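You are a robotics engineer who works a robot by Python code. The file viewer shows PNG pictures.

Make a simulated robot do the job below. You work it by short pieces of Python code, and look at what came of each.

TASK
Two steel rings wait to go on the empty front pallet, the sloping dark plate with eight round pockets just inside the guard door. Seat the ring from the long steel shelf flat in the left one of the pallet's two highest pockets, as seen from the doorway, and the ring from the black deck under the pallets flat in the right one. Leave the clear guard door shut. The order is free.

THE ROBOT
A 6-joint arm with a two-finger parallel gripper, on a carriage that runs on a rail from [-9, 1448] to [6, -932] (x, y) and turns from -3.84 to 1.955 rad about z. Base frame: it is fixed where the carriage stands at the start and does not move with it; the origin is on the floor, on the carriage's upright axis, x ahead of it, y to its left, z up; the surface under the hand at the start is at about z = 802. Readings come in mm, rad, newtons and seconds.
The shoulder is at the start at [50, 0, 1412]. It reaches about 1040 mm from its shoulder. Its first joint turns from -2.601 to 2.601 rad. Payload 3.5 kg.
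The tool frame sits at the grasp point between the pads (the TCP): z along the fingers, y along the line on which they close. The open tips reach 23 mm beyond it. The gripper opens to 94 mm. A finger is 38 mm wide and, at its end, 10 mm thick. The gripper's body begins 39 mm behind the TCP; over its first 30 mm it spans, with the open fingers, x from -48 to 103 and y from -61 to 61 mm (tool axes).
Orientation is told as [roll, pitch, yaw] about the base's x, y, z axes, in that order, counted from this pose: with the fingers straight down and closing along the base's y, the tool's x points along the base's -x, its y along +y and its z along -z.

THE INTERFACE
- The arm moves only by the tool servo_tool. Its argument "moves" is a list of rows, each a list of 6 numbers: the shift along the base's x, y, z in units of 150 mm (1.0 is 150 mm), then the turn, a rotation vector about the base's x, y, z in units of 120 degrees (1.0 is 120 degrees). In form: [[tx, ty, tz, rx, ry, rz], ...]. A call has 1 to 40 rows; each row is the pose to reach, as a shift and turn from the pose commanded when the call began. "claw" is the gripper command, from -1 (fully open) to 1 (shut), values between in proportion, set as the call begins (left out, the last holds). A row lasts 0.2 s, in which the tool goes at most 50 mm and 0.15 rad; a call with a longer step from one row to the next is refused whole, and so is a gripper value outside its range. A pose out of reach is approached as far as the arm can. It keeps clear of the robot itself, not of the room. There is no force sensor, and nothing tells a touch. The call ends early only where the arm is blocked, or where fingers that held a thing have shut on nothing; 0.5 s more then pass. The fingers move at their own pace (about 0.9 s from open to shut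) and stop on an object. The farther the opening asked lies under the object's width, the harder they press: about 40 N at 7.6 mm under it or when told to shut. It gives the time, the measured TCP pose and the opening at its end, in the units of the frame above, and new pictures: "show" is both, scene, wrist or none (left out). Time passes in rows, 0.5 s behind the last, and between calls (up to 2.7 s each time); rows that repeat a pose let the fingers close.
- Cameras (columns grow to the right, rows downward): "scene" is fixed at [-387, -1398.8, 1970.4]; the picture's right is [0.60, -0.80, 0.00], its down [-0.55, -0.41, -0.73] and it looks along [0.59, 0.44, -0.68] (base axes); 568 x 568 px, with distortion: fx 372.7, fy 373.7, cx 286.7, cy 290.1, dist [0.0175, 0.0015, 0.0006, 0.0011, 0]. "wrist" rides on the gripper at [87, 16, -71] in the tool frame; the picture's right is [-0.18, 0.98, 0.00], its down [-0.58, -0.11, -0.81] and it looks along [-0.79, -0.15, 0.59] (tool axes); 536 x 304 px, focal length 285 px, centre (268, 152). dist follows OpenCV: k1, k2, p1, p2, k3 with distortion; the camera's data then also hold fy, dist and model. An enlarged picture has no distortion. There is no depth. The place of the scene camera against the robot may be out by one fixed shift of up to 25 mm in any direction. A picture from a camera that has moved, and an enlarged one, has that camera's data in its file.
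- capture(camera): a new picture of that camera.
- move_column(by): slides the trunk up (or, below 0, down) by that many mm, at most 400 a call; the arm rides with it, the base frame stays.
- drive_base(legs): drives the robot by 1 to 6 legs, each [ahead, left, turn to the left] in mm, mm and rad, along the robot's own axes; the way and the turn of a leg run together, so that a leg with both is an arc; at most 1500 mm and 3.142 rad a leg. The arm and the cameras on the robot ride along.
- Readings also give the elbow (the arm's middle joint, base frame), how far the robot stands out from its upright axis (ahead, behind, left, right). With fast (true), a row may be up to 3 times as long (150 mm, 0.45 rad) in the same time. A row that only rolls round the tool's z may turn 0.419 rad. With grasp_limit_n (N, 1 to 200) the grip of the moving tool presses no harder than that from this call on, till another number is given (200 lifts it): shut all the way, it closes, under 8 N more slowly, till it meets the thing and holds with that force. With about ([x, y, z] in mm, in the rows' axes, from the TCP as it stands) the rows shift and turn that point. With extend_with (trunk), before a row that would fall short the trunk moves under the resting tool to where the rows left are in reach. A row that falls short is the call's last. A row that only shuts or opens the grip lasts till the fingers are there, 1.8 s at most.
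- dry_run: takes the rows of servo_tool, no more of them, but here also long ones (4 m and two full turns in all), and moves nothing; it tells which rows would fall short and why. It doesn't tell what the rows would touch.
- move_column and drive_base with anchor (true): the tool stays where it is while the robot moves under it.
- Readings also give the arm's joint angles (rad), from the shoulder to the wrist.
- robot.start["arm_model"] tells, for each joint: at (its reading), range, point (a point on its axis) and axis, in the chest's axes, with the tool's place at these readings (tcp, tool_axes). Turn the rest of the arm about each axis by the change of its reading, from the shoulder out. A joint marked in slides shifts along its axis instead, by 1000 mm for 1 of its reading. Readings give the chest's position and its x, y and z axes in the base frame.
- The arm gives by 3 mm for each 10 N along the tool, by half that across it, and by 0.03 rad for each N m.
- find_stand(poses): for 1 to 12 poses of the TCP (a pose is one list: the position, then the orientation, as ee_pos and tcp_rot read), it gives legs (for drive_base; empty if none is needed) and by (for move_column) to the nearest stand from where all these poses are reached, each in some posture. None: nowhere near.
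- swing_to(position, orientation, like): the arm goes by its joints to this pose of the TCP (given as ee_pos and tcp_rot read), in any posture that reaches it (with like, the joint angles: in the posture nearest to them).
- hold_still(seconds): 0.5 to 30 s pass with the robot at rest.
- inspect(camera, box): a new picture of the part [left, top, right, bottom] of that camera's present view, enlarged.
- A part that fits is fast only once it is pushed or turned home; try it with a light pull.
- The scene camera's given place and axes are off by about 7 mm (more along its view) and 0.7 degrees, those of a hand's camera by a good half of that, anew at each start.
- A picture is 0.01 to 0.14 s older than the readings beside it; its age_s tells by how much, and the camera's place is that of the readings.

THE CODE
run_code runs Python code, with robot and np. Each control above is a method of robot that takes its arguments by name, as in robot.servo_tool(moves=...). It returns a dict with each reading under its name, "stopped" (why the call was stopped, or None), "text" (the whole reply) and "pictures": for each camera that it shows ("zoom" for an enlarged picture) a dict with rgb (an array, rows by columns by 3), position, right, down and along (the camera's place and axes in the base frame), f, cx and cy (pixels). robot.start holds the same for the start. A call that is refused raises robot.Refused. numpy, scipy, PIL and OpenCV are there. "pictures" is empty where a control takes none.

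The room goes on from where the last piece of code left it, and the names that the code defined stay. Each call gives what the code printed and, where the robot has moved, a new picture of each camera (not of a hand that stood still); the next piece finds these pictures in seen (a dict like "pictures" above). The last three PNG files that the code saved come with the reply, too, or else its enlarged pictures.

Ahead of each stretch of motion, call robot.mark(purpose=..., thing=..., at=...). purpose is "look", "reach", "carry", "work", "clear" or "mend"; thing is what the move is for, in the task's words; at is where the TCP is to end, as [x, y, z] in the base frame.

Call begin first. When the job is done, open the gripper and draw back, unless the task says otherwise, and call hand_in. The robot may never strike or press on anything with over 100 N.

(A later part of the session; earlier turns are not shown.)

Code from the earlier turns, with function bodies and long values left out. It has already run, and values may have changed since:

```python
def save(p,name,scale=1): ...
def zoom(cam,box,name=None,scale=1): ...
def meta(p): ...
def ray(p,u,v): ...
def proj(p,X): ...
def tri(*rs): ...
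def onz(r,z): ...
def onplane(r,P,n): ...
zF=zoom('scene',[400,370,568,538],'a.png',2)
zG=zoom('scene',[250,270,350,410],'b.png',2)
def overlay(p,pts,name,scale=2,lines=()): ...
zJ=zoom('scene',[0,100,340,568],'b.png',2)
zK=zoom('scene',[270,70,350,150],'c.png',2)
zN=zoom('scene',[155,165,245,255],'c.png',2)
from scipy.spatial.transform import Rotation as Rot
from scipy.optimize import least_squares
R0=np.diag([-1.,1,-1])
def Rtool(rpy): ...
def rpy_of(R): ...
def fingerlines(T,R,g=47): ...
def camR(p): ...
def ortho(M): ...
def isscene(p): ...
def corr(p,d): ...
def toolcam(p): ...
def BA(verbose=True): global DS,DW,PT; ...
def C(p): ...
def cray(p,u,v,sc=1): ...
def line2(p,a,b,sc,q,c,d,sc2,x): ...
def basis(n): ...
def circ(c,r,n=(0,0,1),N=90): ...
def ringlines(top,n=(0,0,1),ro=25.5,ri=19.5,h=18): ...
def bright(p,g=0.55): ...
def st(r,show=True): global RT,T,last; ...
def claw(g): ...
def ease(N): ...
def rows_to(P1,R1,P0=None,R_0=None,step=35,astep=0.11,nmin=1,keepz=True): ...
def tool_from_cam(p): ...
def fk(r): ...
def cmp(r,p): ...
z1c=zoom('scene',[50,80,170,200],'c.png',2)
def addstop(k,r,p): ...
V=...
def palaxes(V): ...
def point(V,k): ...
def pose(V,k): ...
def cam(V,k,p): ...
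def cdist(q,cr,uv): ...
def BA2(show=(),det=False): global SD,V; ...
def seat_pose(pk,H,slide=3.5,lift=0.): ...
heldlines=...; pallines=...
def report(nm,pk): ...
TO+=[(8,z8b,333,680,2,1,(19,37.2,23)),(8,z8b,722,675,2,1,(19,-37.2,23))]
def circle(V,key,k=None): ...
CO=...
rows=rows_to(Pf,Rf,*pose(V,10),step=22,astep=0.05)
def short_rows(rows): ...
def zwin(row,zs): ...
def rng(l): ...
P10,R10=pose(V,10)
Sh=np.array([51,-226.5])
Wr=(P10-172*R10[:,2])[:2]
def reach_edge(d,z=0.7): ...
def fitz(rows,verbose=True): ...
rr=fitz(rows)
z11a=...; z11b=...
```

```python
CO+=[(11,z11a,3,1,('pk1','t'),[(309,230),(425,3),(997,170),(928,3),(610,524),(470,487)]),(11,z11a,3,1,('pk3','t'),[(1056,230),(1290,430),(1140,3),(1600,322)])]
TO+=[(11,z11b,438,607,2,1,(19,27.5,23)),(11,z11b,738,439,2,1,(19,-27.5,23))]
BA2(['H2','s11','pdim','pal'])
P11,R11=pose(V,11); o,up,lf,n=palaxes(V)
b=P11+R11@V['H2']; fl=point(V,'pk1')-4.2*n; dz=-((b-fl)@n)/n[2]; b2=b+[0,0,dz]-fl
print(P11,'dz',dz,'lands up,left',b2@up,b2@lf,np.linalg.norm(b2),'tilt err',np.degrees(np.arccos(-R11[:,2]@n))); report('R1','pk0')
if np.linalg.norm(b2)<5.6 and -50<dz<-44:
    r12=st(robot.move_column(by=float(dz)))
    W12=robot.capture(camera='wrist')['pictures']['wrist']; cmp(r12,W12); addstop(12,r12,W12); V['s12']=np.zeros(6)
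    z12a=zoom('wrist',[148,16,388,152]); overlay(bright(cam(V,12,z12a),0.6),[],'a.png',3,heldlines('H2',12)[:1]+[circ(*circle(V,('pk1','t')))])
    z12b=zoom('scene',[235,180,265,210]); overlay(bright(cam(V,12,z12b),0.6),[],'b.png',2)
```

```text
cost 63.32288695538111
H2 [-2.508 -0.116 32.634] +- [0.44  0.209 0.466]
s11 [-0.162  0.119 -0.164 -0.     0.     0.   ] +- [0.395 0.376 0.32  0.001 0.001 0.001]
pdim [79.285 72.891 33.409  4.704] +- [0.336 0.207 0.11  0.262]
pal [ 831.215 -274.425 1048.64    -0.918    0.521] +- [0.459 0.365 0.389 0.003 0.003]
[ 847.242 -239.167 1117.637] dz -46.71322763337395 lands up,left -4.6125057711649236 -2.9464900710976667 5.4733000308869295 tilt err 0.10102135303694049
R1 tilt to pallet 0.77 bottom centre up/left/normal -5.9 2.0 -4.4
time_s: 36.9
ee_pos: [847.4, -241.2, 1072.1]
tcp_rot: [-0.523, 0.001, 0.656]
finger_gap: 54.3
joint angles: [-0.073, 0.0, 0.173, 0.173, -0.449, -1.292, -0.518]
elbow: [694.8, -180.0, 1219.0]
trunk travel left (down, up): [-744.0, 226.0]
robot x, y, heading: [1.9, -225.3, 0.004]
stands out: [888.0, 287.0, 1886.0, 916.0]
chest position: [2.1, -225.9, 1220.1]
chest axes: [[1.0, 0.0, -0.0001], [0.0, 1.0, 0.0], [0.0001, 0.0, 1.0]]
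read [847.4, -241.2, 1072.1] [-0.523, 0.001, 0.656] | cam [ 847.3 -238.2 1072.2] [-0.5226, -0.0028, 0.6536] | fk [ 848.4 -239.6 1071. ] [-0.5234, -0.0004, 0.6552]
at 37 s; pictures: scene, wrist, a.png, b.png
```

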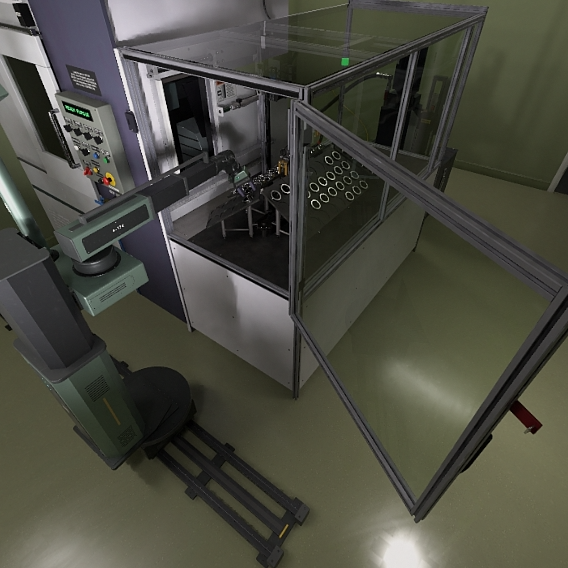

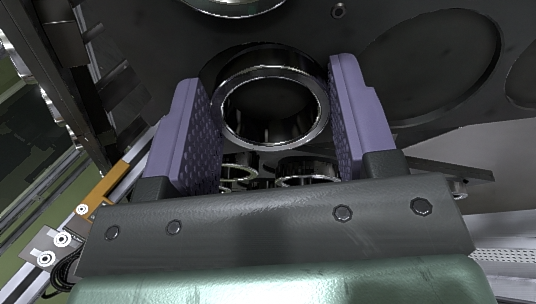

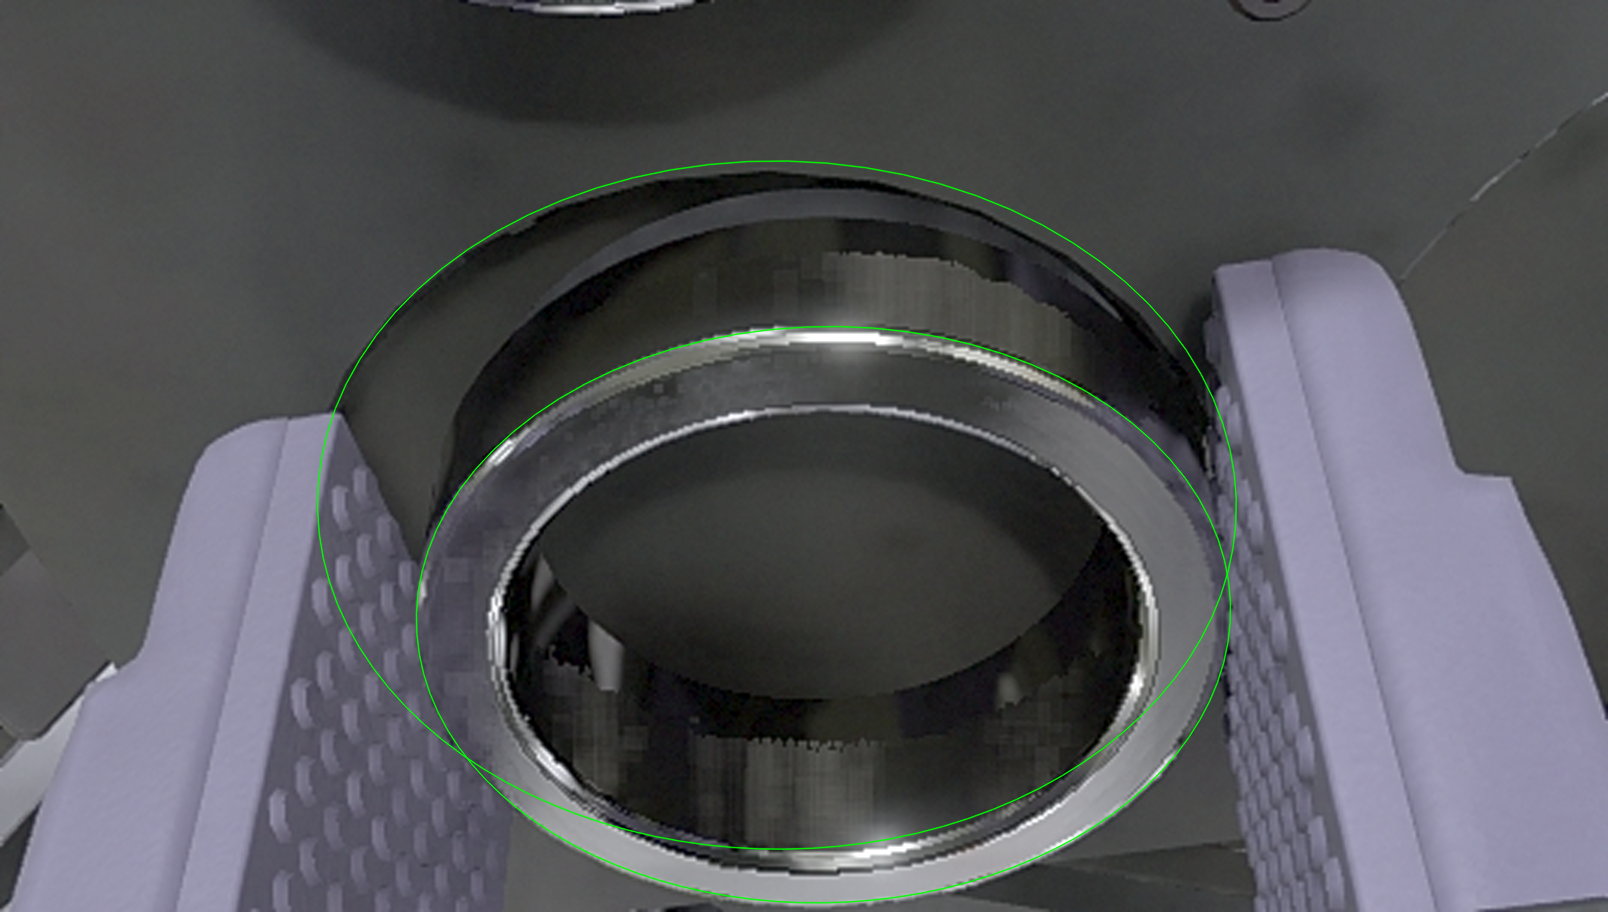

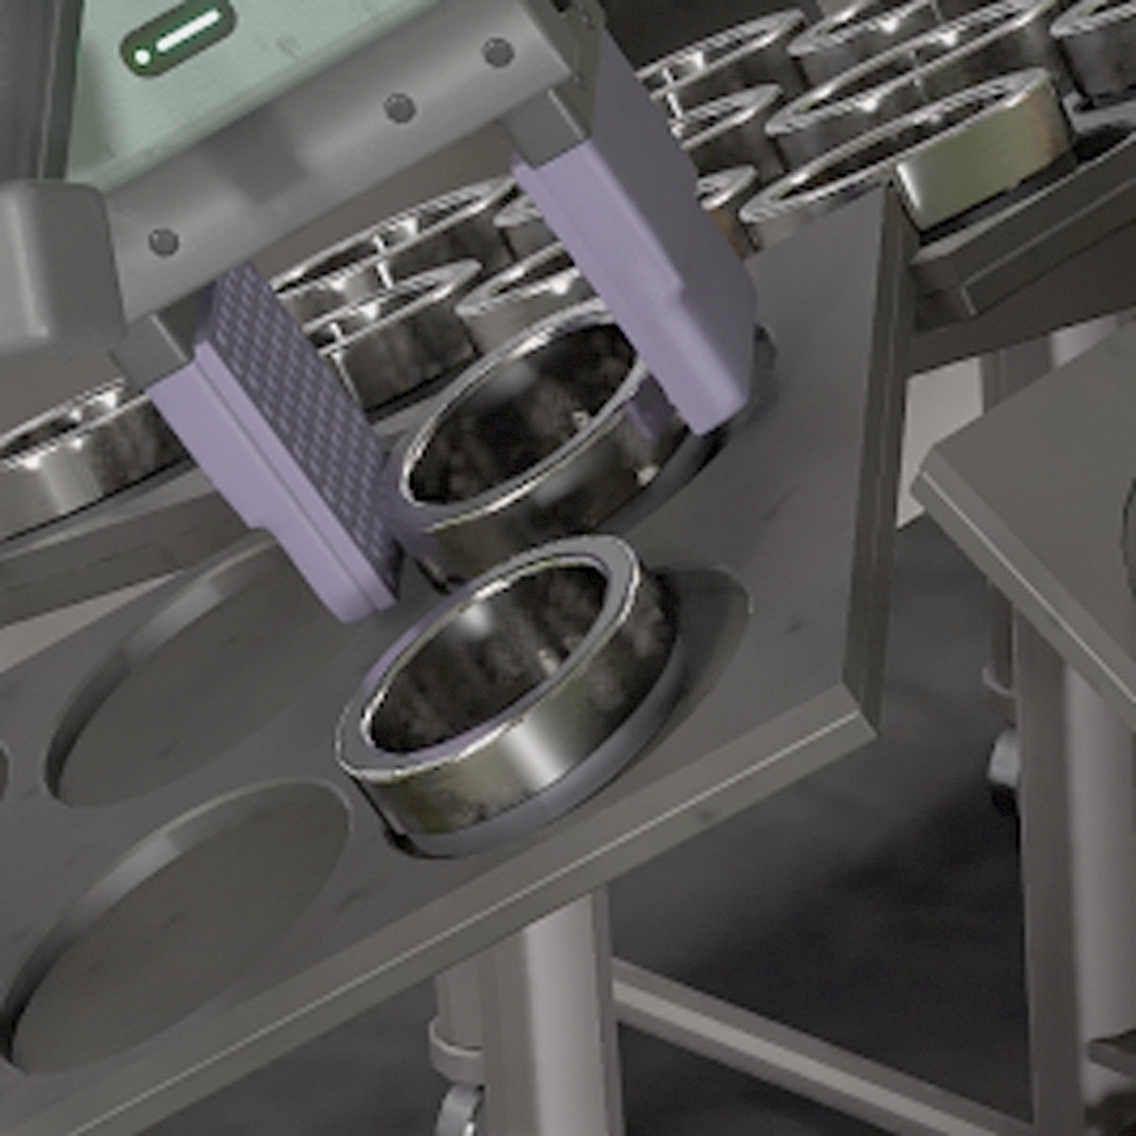

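```python
robot.mark(purpose='clear',thing='ring seated in the left highest pocket',at=[847,-239,1117])
w=zwin([0]*6,np.arange(-7,7.01,0.5)); z0=(min(w)+max(w))/2; print(z0)
st(robot.servo_tool(moves=[[0,0,z0/150,0,0,0]],claw=claw(76)))
if last['finger_gap']>66:
    r13=st(robot.move_column(by=45))
    W13=robot.capture(camera='wrist')['pictures']['wrist']; cmp(r13,W13); addstop(13,r13,W13); V['s13']=np.zeros(6)
    z13a=zoom('wrist',[178,0,418,136]); overlay(bright(cam(V,13,z13a),0.6),[],'a.png',3)
    z13b=zoom('scene',[235,180,265,210]); overlay(bright(cam(V,13,z13b),0.6),[],'b.png',2)
```

```text
-0.25
time_s: 37.6
ee_pos: [849.0, -239.1, 1070.2]
tcp_rot: [-0.523, 0.001, 0.656]
finger_gap: 76.3
joint angles: [-0.075, 0.0, 0.173, 0.173, -0.449, -1.293, -0.517]
elbow: [695.5, -179.0, 1222.5]
joints allow a turn about the tool's z of: [3.491, -2.443]
trunk travel left (down, up): [-744.0, 226.0]
robot x, y, heading: [1.9, -225.3, 0.004]
stands out: [895.0, 287.0, 1886.0, 916.0]
chest position: [2.0, -225.9, 1220.2]
chest axes: [[1.0, 0.0, 0.0], [0.0, 1.0, 0.0], [0.0, 0.0, 1.0]]
time_s: 38.8
ee_pos: [847.3, -240.2, 1114.9]
tcp_rot: [-0.523, 0.001, 0.656]
finger_gap: 76.3
joint angles: [-0.073, 0.0, 0.173, 0.173, -0.449, -1.292, -0.518]
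elbow: [695.1, -177.2, 1262.3]
trunk travel left (down, up): [-789.0, 181.0]
robot x, y, heading: [1.9, -225.3, 0.004]
stands out: [894.0, 287.0, 1886.0, 916.0]
chest position: [0.8, -226.7, 1265.1]
chest axes: [[1.0, 0.0, -0.0001], [0.0, 1.0, 0.0], [0.0001, 0.0, 1.0]]
read [847.3, -240.2, 1114.9] [-0.523, 0.001, 0.656] | cam [ 847.8 -238.  1116.5] [-0.5227, -0.0023, 0.6546] | fk [ 847.1 -240.4 1116. ] [-0.5234, -0.0004, 0.6552]
at 39 s; pictures: scene, wrist, a.png, b.png
```

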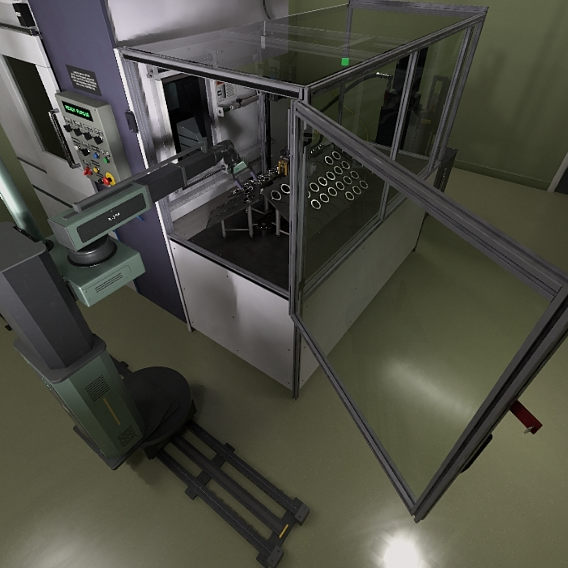

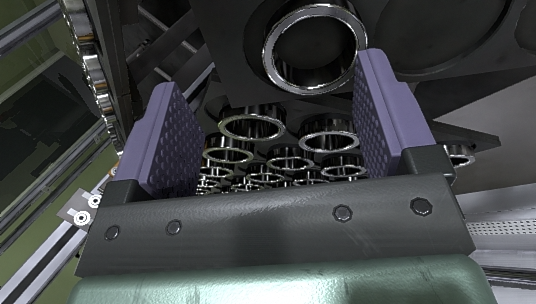

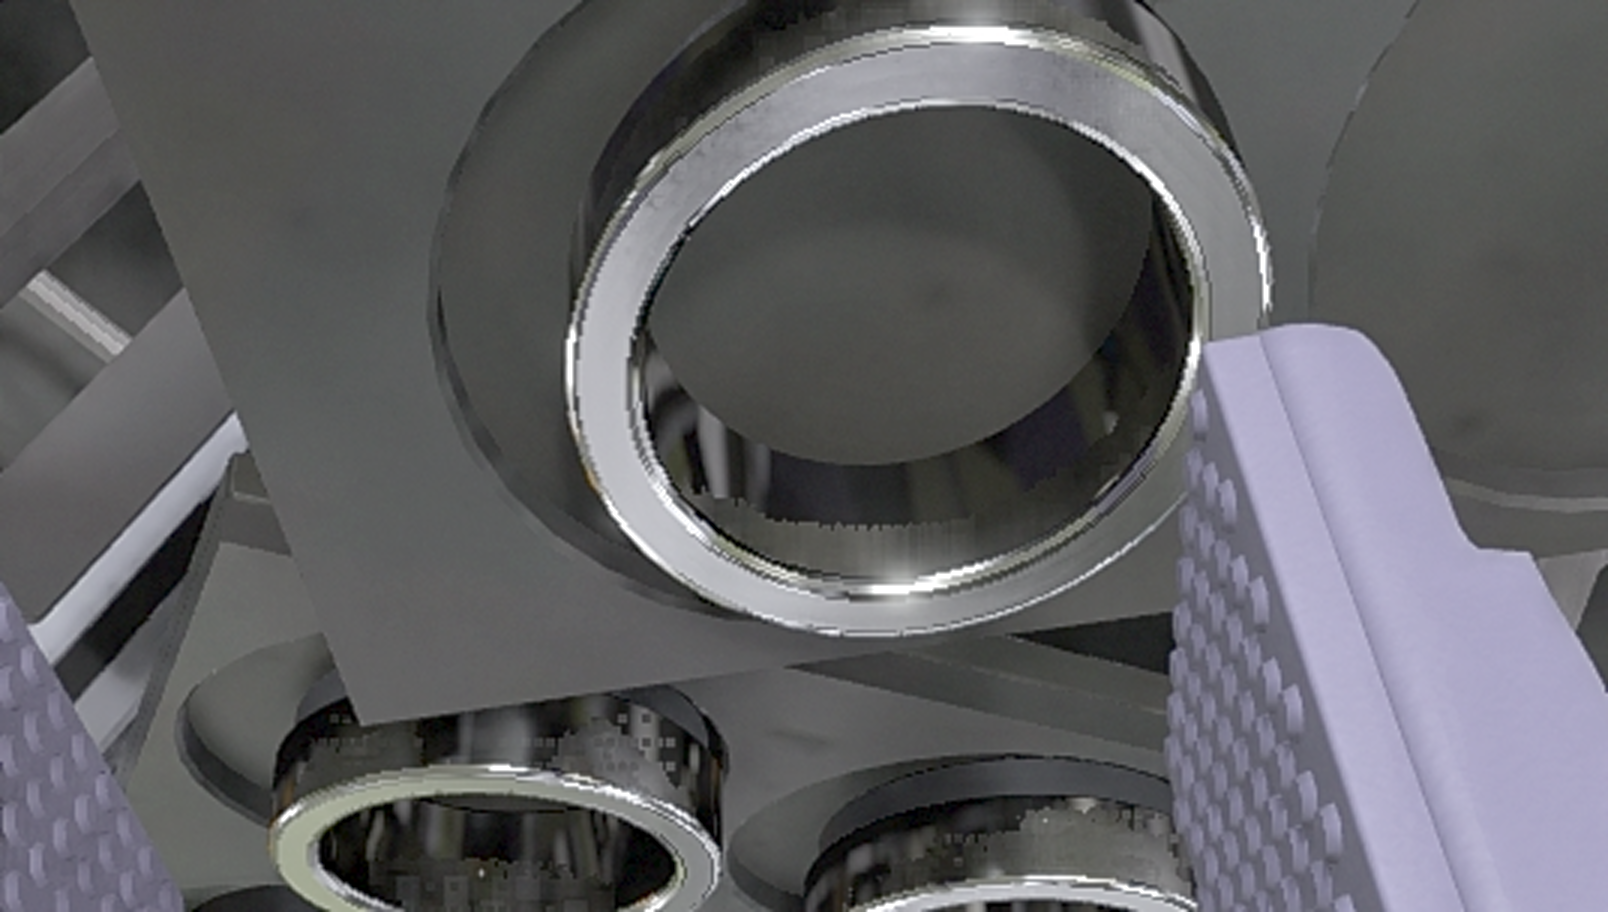

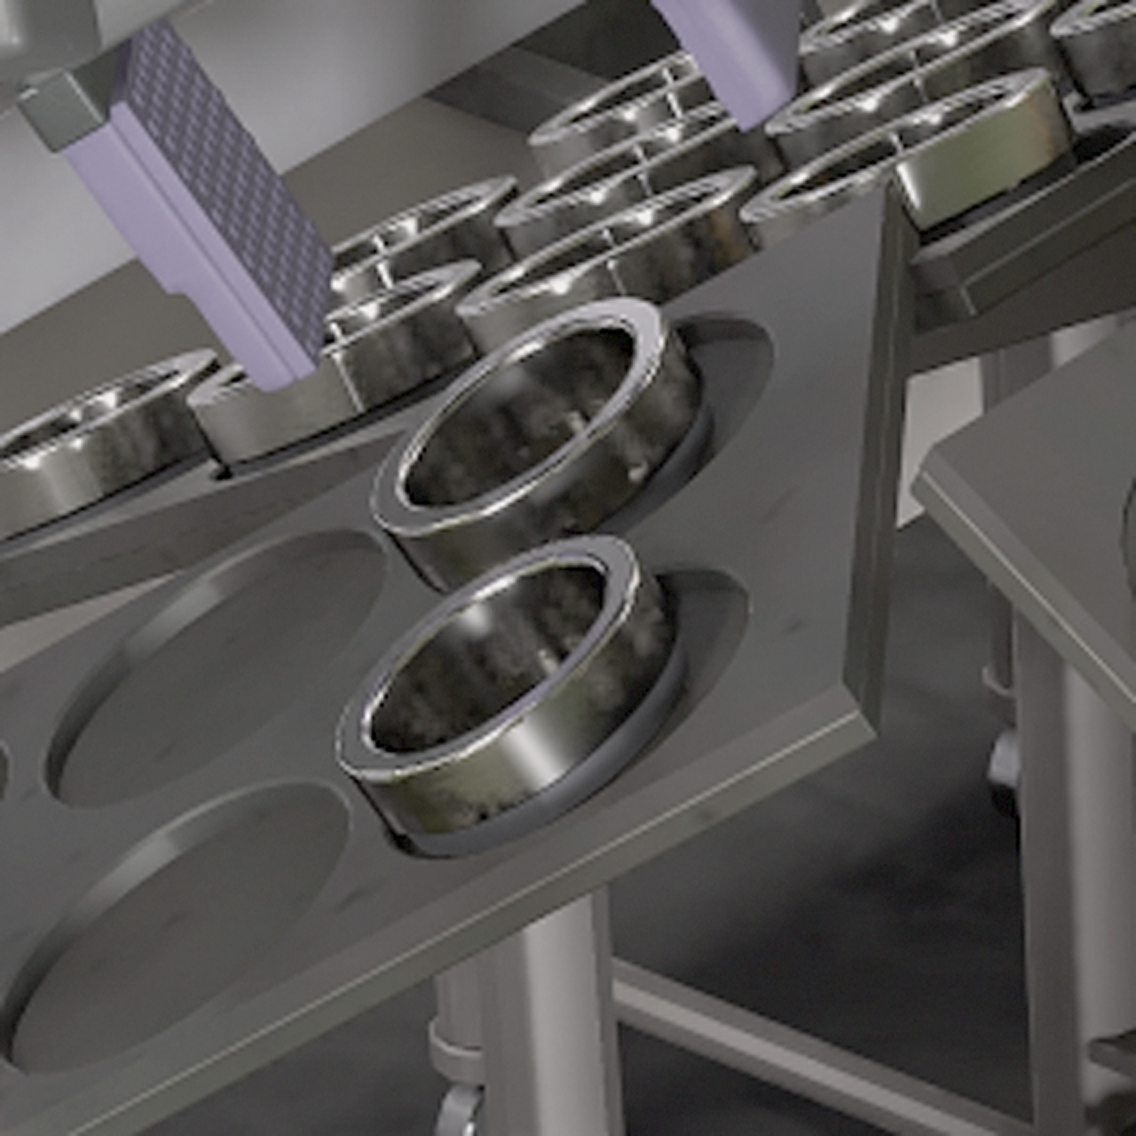

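```python
o,up,lf,n=palaxes(V)
V['R2']=np.r_[point(V,'pk1')-5*n-5*up,n[0]/n[2],n[1]/n[2]]
CO+=[(13,z13a,3,1.5,('R2','ot'),[(564,370),(975,24),(875,637),(1274,290),(680,135),(650,562),(1100,568),(1195,100)]),
     (13,z13a,3,1.5,('R2','it'),[(644,385),(960,106),(890,580),(1193,310)]),(13,z13a,3,1.5,('R2','ib'),[(865,466),(700,398),(1060,390)]),
     (13,z13b,2,1.5,('R2','ot'),[(370,500),(412,535),(625,296),(670,333),(560,470),(482,360)]),
     (13,z13a,3,1,('pk1','t'),[(427,300),(560,552),(575,3),(1145,3)]),(13,z13a,3,1,('pk3','t'),[(1308,280),(1590,511)])]
BA2(); report('R1','pk0'); report('R2','pk1'); print(V['pdim'])
DS,DW=V['ds'],V['dw']
print('R foot',onz(cray(zG,537,1058,2),0))
foot=onz(cray(zG,537,1058,2),0); ex=np.array([1.,0,0])
print('post top',onplane(cray(zK,541,284,2),foot,ex),'top strip',onplane(cray(zK,405,328,2),foot,ex),onplane(cray(zK,405,400,2),foot,ex))
print('sill strip',onplane(cray(zG,470,225,2),foot,ex),onplane(cray(zG,470,246,2),foot,ex),'left',onplane(cray(zN,190,918,2),foot,ex),onplane(cray(zN,195,943,2),foot,ex))
print('switch',[onplane(cray(z1c,u,v,2),foot-[d,0,0],ex).round() for u,v,d in((750,298,3),(742,393,30),(830,505,3),(572,228,-10))])
for zz in (760,770,780,790): print('door bottom',zz,onz(cray(zG,480,370,2),zz),onz(cray(zF,112,1037,2),zz),onz(cray(zF,160,1015,2),zz),onz(cray(zF,66,966,2),zz))
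for zz in (1630,1635,1640,1645): print('door top',zz,onz(cray(zK,295,424,2),zz),onz(cray(zK,425,405,2),zz),onz(cray(zK,1136,1000,2),zz))
zR=zoom('scene',[0,130,230,360],'a.png',2)
zS=zoom('scene',[0,200,260,490],'b.png',2)
zT=zoom('scene',[278,268,328,328]); overlay(bright(zT),[],'c.png',2)
```

```text
cost 67.9740496637281
R1 tilt to pallet 0.73 bottom centre up/left/normal -5.9 2.0 -4.4
R2 tilt to pallet 0.23 bottom centre up/left/normal -6.2 -2.8 -4.0
[79.334 72.961 33.466  4.758]
R foot [ 578.117 -755.099    0.   ]
post top [ 578.117 -757.901 1646.353] top strip [ 578.117 -725.185 1632.937] [ 578.117 -725.563 1619.488]
sill strip [ 578.117 -691.594  795.033] [ 578.117 -691.669  778.956] left [578.117 102.035 782.762] [578.117 103.088 769.312]
switch [array([ 575.,  158., 1414.]), array([ 548.,  141., 1384.]), array([ 575.,  138., 1326.]), array([ 588.,  313., 1413.])]
door bottom 760 [ 520.783 -741.028  760.   ] [   98.191 -1495.024   760.   ] [  117.8   -1507.802   760.   ] [  111.675 -1469.066   760.   ]
door bottom 770 [ 513.23  -746.534  770.   ] [   94.177 -1494.217   770.   ] [  113.623 -1506.888   770.   ] [  107.548 -1468.476   770.   ]
door bottom 780 [ 505.678 -752.041  780.   ] [   90.164 -1493.409   780.   ] [  109.445 -1505.973   780.   ] [  103.422 -1467.885   780.   ]
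door bottom 790 [ 498.125 -757.548  790.   ] [   86.15  -1492.602   790.   ] [  105.267 -1505.058   790.   ] [   99.296 -1467.295   790.   ]
door top 1630 [ 522.58  -738.342 1630.   ] [ 547.752 -751.72  1630.   ] [  369.162 -1014.077  1630.   ]
door top 1635 [ 508.639 -748.529 1635.   ] [ 533.422 -761.7   1635.   ] [  357.587 -1020.009  1635.   ]
door top 1640 [ 494.697 -758.715 1640.   ] [ 519.092 -771.68  1640.   ] [  346.012 -1025.942  1640.   ]
door top 1645 [ 480.755 -768.902 1645.   ] [ 504.762 -781.661 1645.   ] [  334.438 -1031.874  1645.   ]
at 39 s; pictures: a.png, b.png, c.png
```

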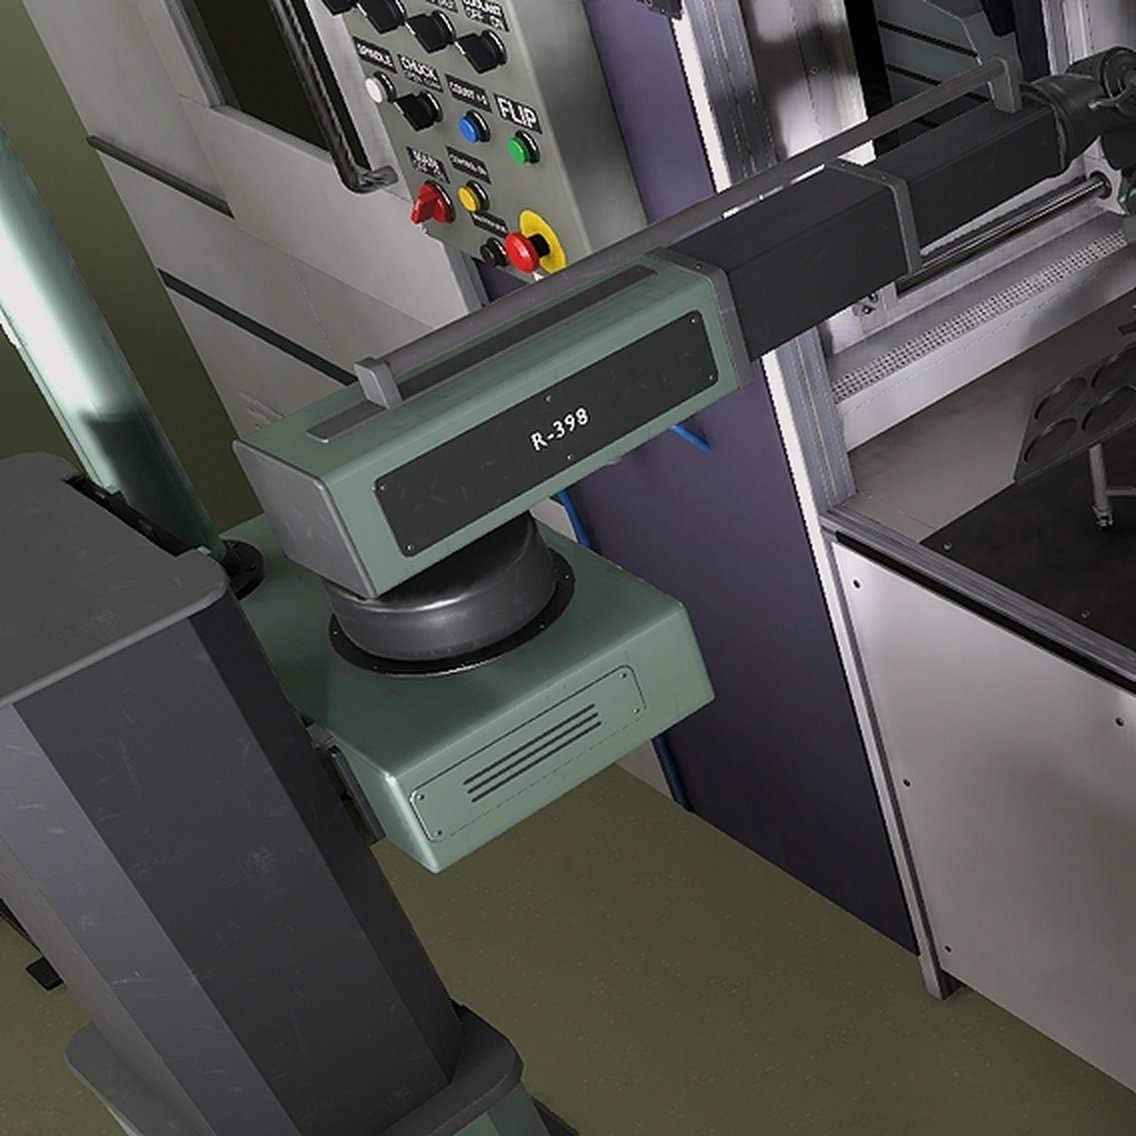

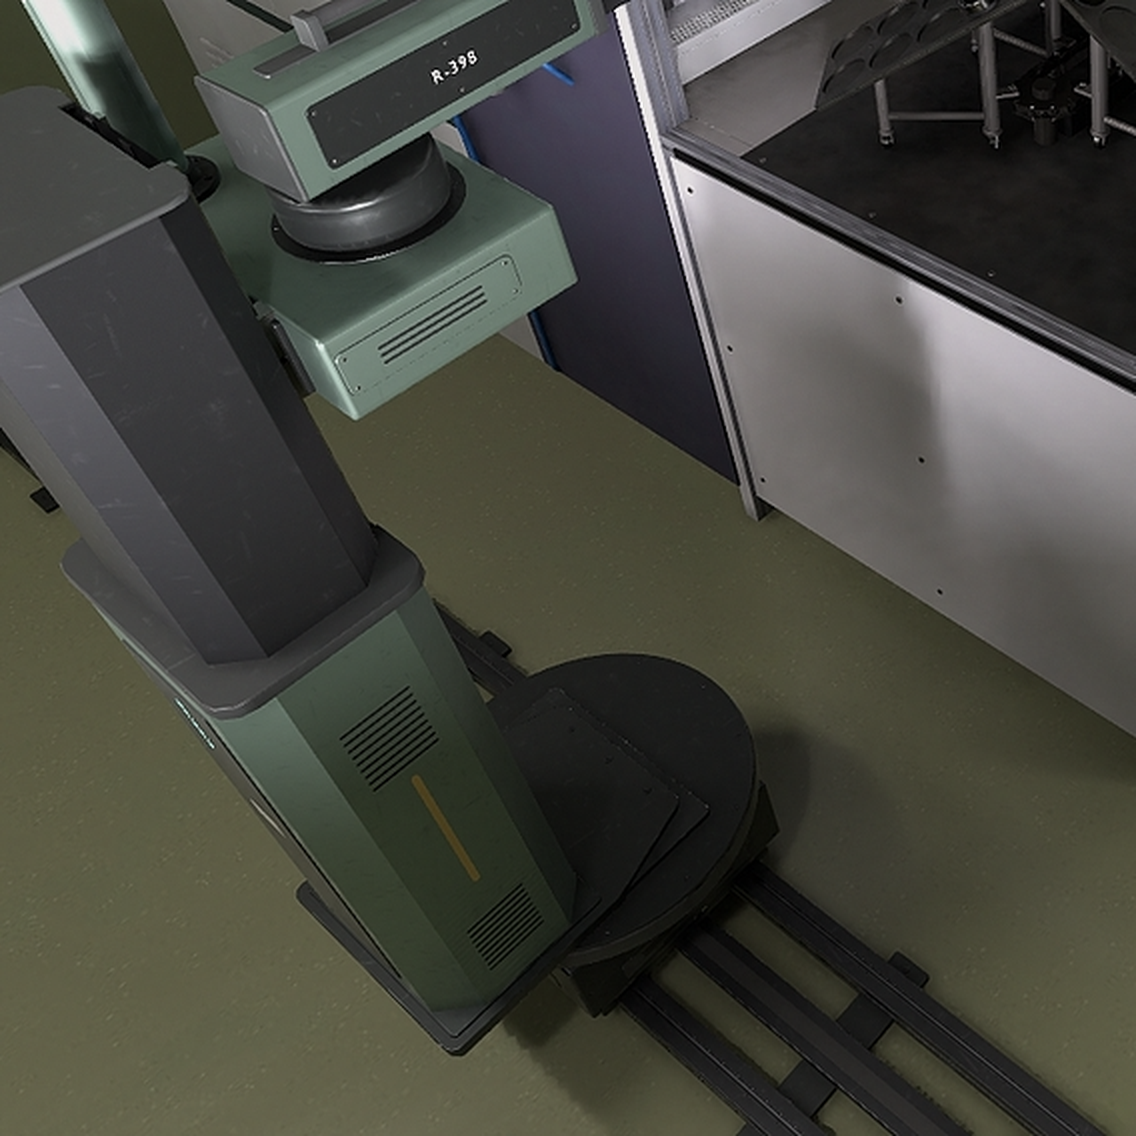

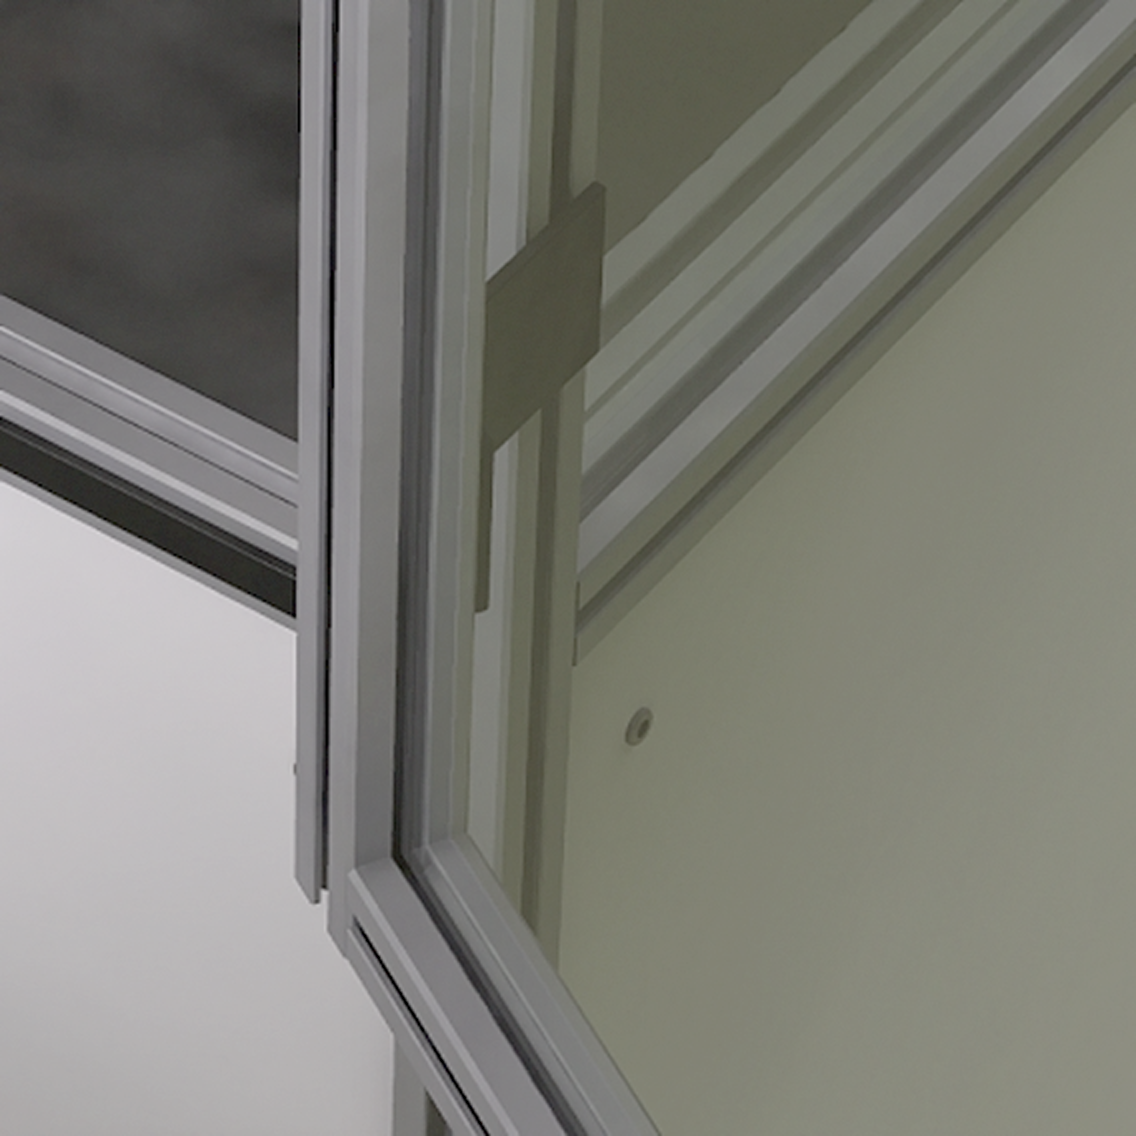

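```python
def uw(th): return np.array([-np.sin(th),np.cos(th),0]),np.array([np.cos(th),np.sin(th),0])
ez=np.array([0,0,1.])
def dres(x):
    cx,cy,th,Wd,t,zb,zt=x; u,w=uw(th); O=np.array([cx,cy,0])  # O: outer corner at the hinge edge
    D=lambda a,b,z:O+a*u+b*w+z*ez
    L=[(zK,290,424,D(0,t,zt)),(zK,425,401,D(0,0,zt)),(zK,352,462,D(t,t,zt)),(zK,354,624,D(t,t,zt-t)),(zT,294,880,D(0,t,zb)),(zT,347,872,D(t,t,zb+t)),(zT,468,833,D(t,0,zb+t)),(zT,345,955,D(t,t,zb)),
       (zF,110,1041,D(Wd,t,zb)),(zF,163,1015,D(Wd,0,zb)),(zF,64,964,D(Wd-t,t,zb))]
    r=[(proj(C(p),X)[0]-np.array([a,b])/2)/p['f']*2000 for p,a,b,X in L]
    tg=onz(cray(zF,857,412,2),1384); r.append([((tg-O)@u-(141+757))/4]); r.append([(cx-531)/8,(cy+764)/8])
    return np.concatenate(r)
sol=least_squares(dres,[530,-765,2.62,850,35,778,1638],x_scale='jac'); print(sol.x,np.degrees(sol.x[2]),sol.fun.round(1))
DM=sol.x
def boxlines(O,a,b,c_):
    O,a,b,c_=map(np.array,(O,a,b,c_)); L=[[O,O+a,O+a+b,O+b,O],[O+c_,O+a+c_,O+a+b+c_,O+b+c_,O+c_]]
    L+=[[q,q+c_] for q in (O,O+a,O+a+b,O+b)]
    return [np.concatenate([np.linspace(l[i],l[i+1],12) for i in range(len(l)-1)]) for l in L]
u,w=uw(DM[2]); S13=robot.capture(camera='scene')['pictures']['scene']
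ch=np.array(r13['chest position']); B=np.r_[ch[:2],0]
print('box top corners',[ (onz(cray(zR,a,b,2),ch[2]-110)-B).round() for a,b in((392,778),(685,603),(232,568),(452,602))])
for zz in (700,750,800): print('collar',zz,[(onz(cray(zS,a,b,2),zz)-B).round() for a,b in((225,712),(425,570),(62,565))])
for zz in (1300,1350,1400): print('col top',zz,[(onz(cray(zR,a,b,2),zz)-B).round() for a,b in((228,585),(45,452))])
for zz in (80,90,100): print('rod top',zz,(onz(cray(zR,367,362,2),ch[2]+zz)-B).round())
for zz in (400,450,500,550): print('mast head',zz,[(onz(cray(S13,a,b),1005.5+zz)-B).round() for a,b in((15,199),(42,174),(22,146))])
print('panel x',[onz(cray(zJ,a,b,2),0).round() for a,b in((345,470),(455,540))])
overlay(C(S13),[],'a.png',2,boxlines([DM[0],DM[1],DM[5]],u*DM[3],w*DM[4],ez*(DM[6]-DM[5]))+boxlines(B+[-280,-100,180],[200,0,0],[0,200,0],[0,0,570]))
```

```text
[ 533.318 -761.703    2.626  856.195   28.747  783.548 1635.499] 150.45856608698884 [-0.1 -1.3 -0.1  0.5 -0.   0.8 -1.7 -0.1  0.9 -1.7  1.  -0.1  0.1  0.2  1.2  1.4 -1.7  0.5  1.8 -4.3 -0.2  4.  -0.2  0.3  0.3]
box top corners [array([ -77., -134., 1155.]), array([ 150., -131., 1155.]), array([ -20.,  166., 1155.]), array([  52.,    2., 1155.])]
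collar 700 [array([-260.,   39.,  700.]), array([-36.,  37., 700.]), array([-267.,  357.,  700.])]
collar 750 [array([-265.,   -9.,  750.]), array([-50., -11., 750.]), array([-272.,  296.,  750.])]
collar 800 [array([-270.,  -58.,  800.]), array([-64., -59., 800.]), array([-276.,  235.,  800.])]
col top 1300 [array([ -96.,  -91., 1300.]), array([ -92.,  141., 1300.])]
col top 1350 [array([-118., -174., 1350.]), array([-115.,   41., 1350.])]
col top 1400 [array([-140., -256., 1400.]), array([-137.,  -60., 1400.])]
rod top 80 [  61.   -6. 1345.]
rod top 90 [  54.  -25. 1355.]
rod top 100 [  47.  -44. 1365.]
mast head 400 [array([ -72.,   35., 1406.]), array([  55.,  128., 1406.]), array([ 126.,  398., 1406.])]
mast head 450 [array([-101.,  -75., 1456.]), array([  15.,   10., 1456.]), array([  79.,  255., 1456.])]
mast head 500 [array([-129., -185., 1506.]), array([ -25., -109., 1506.]), array([  33.,  112., 1506.])]
mast head 550 [array([-157., -295., 1556.]), array([ -64., -227., 1556.]), array([ -13.,  -31., 1556.])]
panel x [array([603., 727.,   0.]), array([608., 232.,   0.])]
at 39 s; pictures: a.png
```

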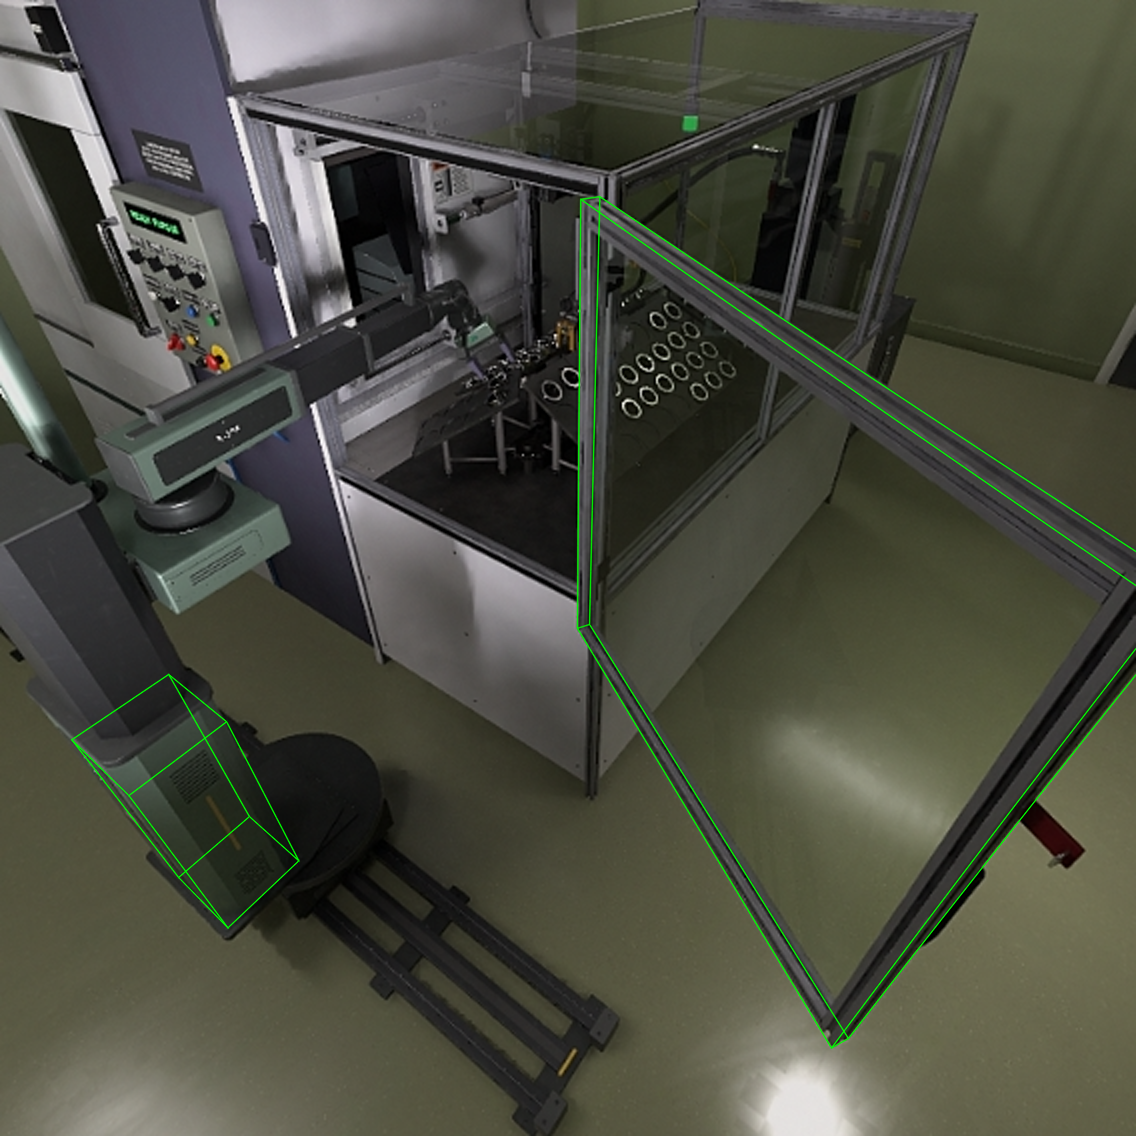

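```python
Hh=np.array([535.,-761,0]); TH0=DM[2]; RC=470; LAM=np.radians(12); ZAX=619.
def armR(q0,q4,q5,q6): return (Rot.from_rotvec([0,0,-q0])*Rot.from_rotvec([q4,0,0])*Rot.from_rotvec([0,-(q5+np.pi/2),0])*Rot.from_rotvec([0,0,-q6])).as_matrix()@R0
def FK(q,ch):
    R=armR(q[0],*q[2:]); return np.array(ch)+[50+q[1]*np.cos(q[0]),-q[1]*np.sin(q[0]),0]+172*R[:,2],R
def IK(P,R,ch,g):
    W=P-172*R[:,2]-np.array(ch)-[50,0,0]; q0=-np.arctan2(W[1],W[0])
    x=least_squares(lambda x:Rot.from_matrix(armR(q0,*x).T@R).as_rotvec(),g).x
    return np.r_[q0,np.hypot(W[0],W[1]),x]
def pushpose(th,gap=0,rc=None,H=None):
    rc=RC if rc is None else rc; H=Hh if H is None else H
    u,w=uw(th); z=np.cos(LAM)*ez+np.sin(LAM)*w; x=-np.cos(LAM)*w+np.sin(LAM)*ez; R=np.stack([x,np.cross(z,x),z],1)
    W=H+rc*u-(195*np.sin(LAM)+19*np.cos(LAM)+gap)*w+ZAX*ez
    return W+172*z,R
def qof(r): j=r['joint angles']; return np.array([j[0],399.9+1000*(j[2]+j[3]),j[4],j[5],j[6]])
import itertools
def handpts(g=0):
    return np.array([p for bx in [((-19,19),(-g/2-12,g/2+12),(-39,-20,0,23)),((-48,48),(-50,50),(-39,-100)),((70,106),(0,36),(-55,-95)),((-50,50),(-52,52),(-130,-220))] for p in itertools.product(*bx)],float)
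def boxd(X,lo,hi): return np.linalg.norm(np.maximum(0,np.maximum(np.array(lo)-X,X-np.array(hi))),axis=1).min()
def clear(P,R,th=TH0,g=0):
    X=P+handpts(g)@R.T; u,w=uw(th); Y=(X-Hh)@np.stack([u,w,ez],1); o,up,lf,n=palaxes(V); Z=(X-o)@np.stack([up,lf,n],1)
    return dict(door=boxd(Y,[0,0,783],[857,30,1636]),post=boxd(X,[535,-765,0],[2400,-720,1650]),cell=boxd(X,[573,-760,0],[2400,160,803]),pal=boxd(Z,[-270,-82,-12],[52,82,14]))
def torows(poses,P0,R_0): return [[*((P-P0)/150),*(Rot.from_matrix(R@R_0.T).as_rotvec()/np.radians(120))] for P,R in poses]
def steps(poses): return (max(np.linalg.norm(a[0]-b[0]) for a,b in zip(poses,poses[1:])),max(Rot.from_matrix(a[1]@b[1].T).magnitude() for a,b in zip(poses,poses[1:])))
ch1=np.array([2.6,-410,ZAX]); ch2=np.array([0,28,ZAX]); g=[0,1.7,0]
for chh,th,gap in [(ch1,150.5,25),(ch1,150.5,0),(ch1,120,0),(ch1,92,0),(ch2,92,0),(ch2,60,0),(ch2,40,0),(ch2,25,0),(ch2,10,0),(ch2,0,0)]:
    q=IK(*pushpose(np.radians(th),gap),chh,g); g=q[2:]; print(th,gap,q)
qD=IK(*pushpose(TH0,25),ch1,[0,1.7,0])
def sm(t,a=0,b=1): t=np.clip((t-a)/(b-a),0,1); return 3*t*t-2*t**3
q13=qof(r13); qA=np.array([qD[0],430,0,0.35,q13[4]+0.7*(qD[4]-q13[4])]); N=24
posesA=[FK(q13,ch)]
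for t in np.arange(1,N+1)/N:
    a=np.array([0.5*sm(t,0.1,1)+0.5*np.clip((t-.1)/.9,0,1),sm(t,0,0.55),sm(t,0,0.5),0.5*t+0.5*sm(t),sm(t)])
    posesA.append(FK(q13+a*(qA-q13),ch))
print(steps(posesA))
for i,(P,R) in enumerate(posesA): print(i,P.round(),{k:round(v) for k,v in clear(P,R,g=76 if i<8 else 0).items()})
rowsA=fitz(torows(posesA[1:],*posesA[0]))
if rowsA is None: print(robot.dry_run(moves=torows(posesA[1:],*posesA[0]))['text'])
```

```text
150.5 25 [  1.186 864.573   0.131   1.734   0.682]
150.5 0 [  1.205 845.145   0.134   1.732   0.701]
120 0 [  1.408 645.788   0.075   1.767   0.368]
92 0 [  1.536 426.749   0.      1.78    0.   ]
92 0 [  1.551 864.668   0.003   1.78    0.015]
60 0 [  1.491 607.139  -0.12    1.743  -0.614]
40 0 [  1.284 486.816  -0.192   1.654  -1.167]
25 0 [  1.03  452.493  -0.208   1.549  -1.673]
10 0 [  0.773 481.978  -0.171   1.449  -2.184]
0 0 [  0.643 532.098  -0.127   1.404  -2.488]
(np.float64(45.474925921032764), 0.1482270183356444)
0 [ 847. -240. 1116.] {'door': 520, 'post': 425, 'cell': 268, 'pal': 30}
1 [ 848. -238. 1117.] {'door': 521, 'post': 427, 'cell': 268, 'pal': 30}
2 [ 841. -234. 1118.] {'door': 519, 'post': 431, 'cell': 268, 'pal': 34}
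3 [ 827. -243. 1119.] {'door': 503, 'post': 422, 'cell': 268, 'pal': 35}
4 [ 807. -264. 1121.] {'door': 477, 'post': 400, 'cell': 269, 'pal': 34}
5 [ 782. -288. 1123.] {'door': 449, 'post': 375, 'cell': 272, 'pal': 34}
6 [ 754. -314. 1128.] {'door': 421, 'post': 349, 'cell': 277, 'pal': 38}
7 [ 724. -341. 1134.] {'door': 384, 'post': 322, 'cell': 285, 'pal': 51}
8 [ 693. -368. 1142.] {'door': 350, 'post': 301, 'cell': 301, 'pal': 81}
9 [ 662. -397. 1151.] {'door': 316, 'post': 278, 'cell': 302, 'pal': 119}
10 [ 632. -428. 1162.] {'door': 285, 'post': 254, 'cell': 306, 'pal': 161}
11 [ 603. -460. 1174.] {'door': 256, 'post': 224, 'cell': 312, 'pal': 206}
12 [ 577. -494. 1187.] {'door': 220, 'post': 191, 'cell': 320, 'pal': 250}
13 [ 556. -531. 1200.] {'door': 183, 'post': 158, 'cell': 328, 'pal': 288}
14 [ 536. -570. 1214.] {'door': 150, 'post': 125, 'cell': 337, 'pal': 317}
15 [ 513. -606. 1228.] {'door': 114, 'post': 88, 'cell': 348, 'pal': 349}
16 [ 487. -640. 1242.] {'door': 80, 'post': 66, 'cell': 361, 'pal': 384}
17 [ 458. -670. 1255.] {'door': 67, 'post': 66, 'cell': 375, 'pal': 415}
18 [ 428. -696. 1268.] {'door': 69, 'post': 82, 'cell': 391, 'pal': 448}
19 [ 398. -718. 1280.] {'door': 82, 'post': 110, 'cell': 408, 'pal': 479}
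20 [ 368. -736. 1291.] {'door': 98, 'post': 140, 'cell': 425, 'pal': 507}
21 [ 340. -750. 1301.] {'door': 114, 'post': 158, 'cell': 442, 'pal': 533}
22 [ 314. -761. 1310.] {'door': 131, 'post': 175, 'cell': 457, 'pal': 556}
23 [ 291. -770. 1318.] {'door': 146, 'post': 192, 'cell': 470, 'pal': 571}
24 [ 272. -775. 1324.] {'door': 160, 'post': 208, 'cell': 481, 'pal': 583}
z0 -0.25 zf (np.float64(-1.0), np.float64(-0.5), 2)
at 39 s; pictures: scene, wrist
```

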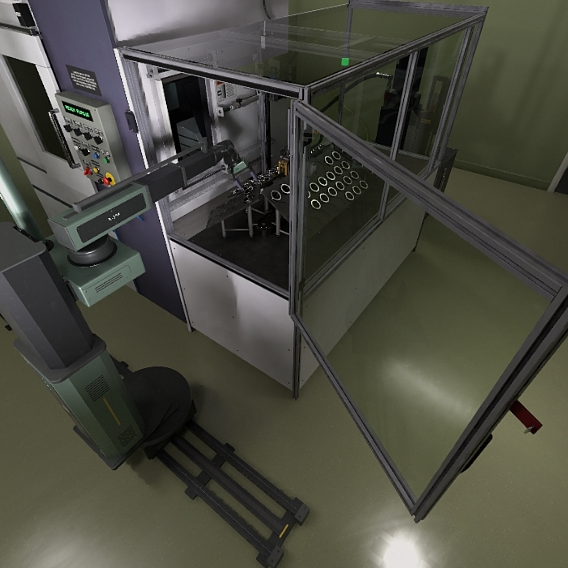

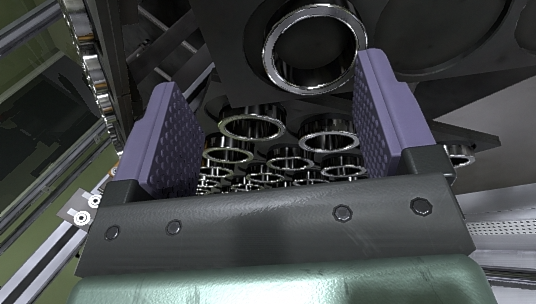

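```python
qA=np.array([qD[0],450,0,-0.45,q13[4]+0.75*(qD[4]-q13[4])]); N=21
posesA=[FK(q13,ch)]
for t in np.arange(1,N+1)/N:
    a=np.array([0.6*sm(t,0.08,1)+0.4*np.clip((t-.08)/.92,0,1),sm(t,-0.04,0.6),sm(t,0,0.6),0.4*t+0.6*sm(t),sm(t)])
    posesA.append(FK(q13+a*(qA-q13),ch))
print(steps(posesA))
cl=[clear(P,R,g=76 if i<8 else 0) for i,(P,R) in enumerate(posesA)]; print({k:round(min(c[k] for c in cl)) for k in cl[0]})
rowsA=fitz(torows(posesA[1:],*posesA[0]))
if rowsA and steps(posesA)[0]<49.5 and steps(posesA)[1]<0.149:
    robot.mark(purpose='reach',thing='clear guard door',at=pushpose(TH0)[0].round().tolist())
    r14=st(robot.servo_tool(moves=rowsA,claw=1))
```

```text
(np.float64(48.41558477876921), 0.16100090614510446)
{'door': 74, 'post': 80, 'cell': 266, 'pal': 28}
z0 -0.25 zf (np.float64(-0.5), np.float64(0.0), 2)
at 39 s; pictures: scene, wrist
```

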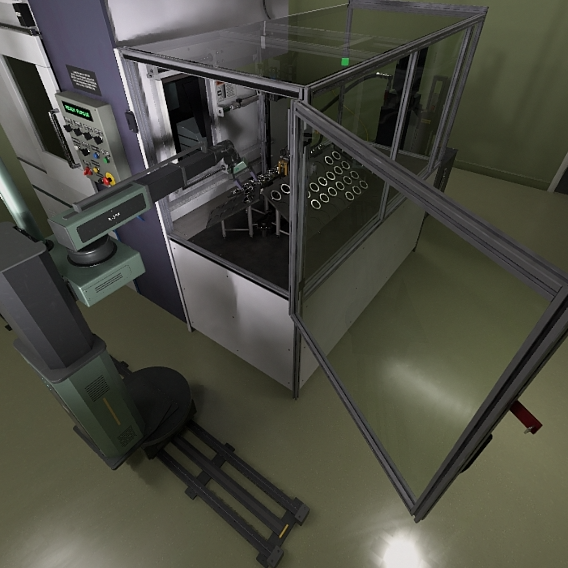

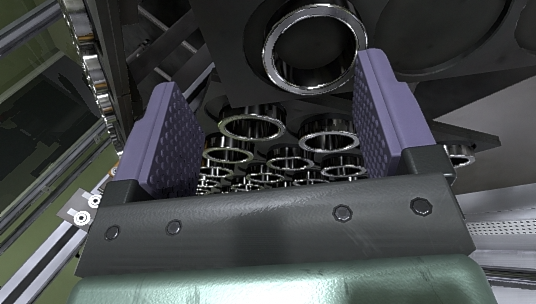

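```python
N=24
posesA=[FK(q13,ch)]
for t in np.arange(1,N+1)/N:
    a=np.array([0.6*sm(t,0.08,1)+0.4*np.clip((t-.08)/.92,0,1),sm(t,-0.04,0.6),sm(t,0,0.6),0.4*t+0.6*sm(t),sm(t)])
    posesA.append(FK(q13+a*(qA-q13),ch))
print(steps(posesA))
base=np.array(torows(posesA[1:],*posesA[0]))
for z in np.arange(-4,4.1,0.5):
    rr=base.copy(); rr[:,2]+=z/150; print(z,short_rows(rr.tolist()))
```

```text
(np.float64(42.5452345279138), 0.1408265534434482)
-4.0 [0, 1, 2, 3, 4, 5, 6, 7, 8, 9, 10, 11, 12, 19]
-3.5 [0, 1, 2, 3, 4, 5, 6, 7, 8, 9, 10, 11]
-3.0 [2, 3, 4, 5, 6, 7, 8, 9, 10, 11]
-2.5 [2, 4, 5, 6, 7, 8, 9, 10]
-2.0 [4, 5, 6, 8]
-1.5 [4, 5, 6, 8]
-1.0 []
-0.5 [15]
0.0 [15]
0.5 [15, 16, 17]
1.0 [13, 15, 16, 17, 18, 20]
1.5 [13, 14, 15, 16, 17, 18, 20]
2.0 [13, 14, 15, 16, 17, 18, 20, 23]
2.5 [0, 1, 12, 13, 14, 15, 16, 17, 18, 19, 20, 21, 22, 23]
3.0 [0, 1, 3, 12, 13, 14, 15, 16, 17, 18, 19, 20, 21, 22, 23]
3.5 [0, 1, 2, 3, 7, 11, 12, 13, 14, 15, 16, 17, 18, 19, 20, 21, 22, 23]
4.0 [0, 1, 2, 3, 7, 9, 10, 11, 12, 13, 14, 15, 16, 17, 18, 19, 20, 21, 22, 23]
at 39 s; pictures: scene, wrist
```

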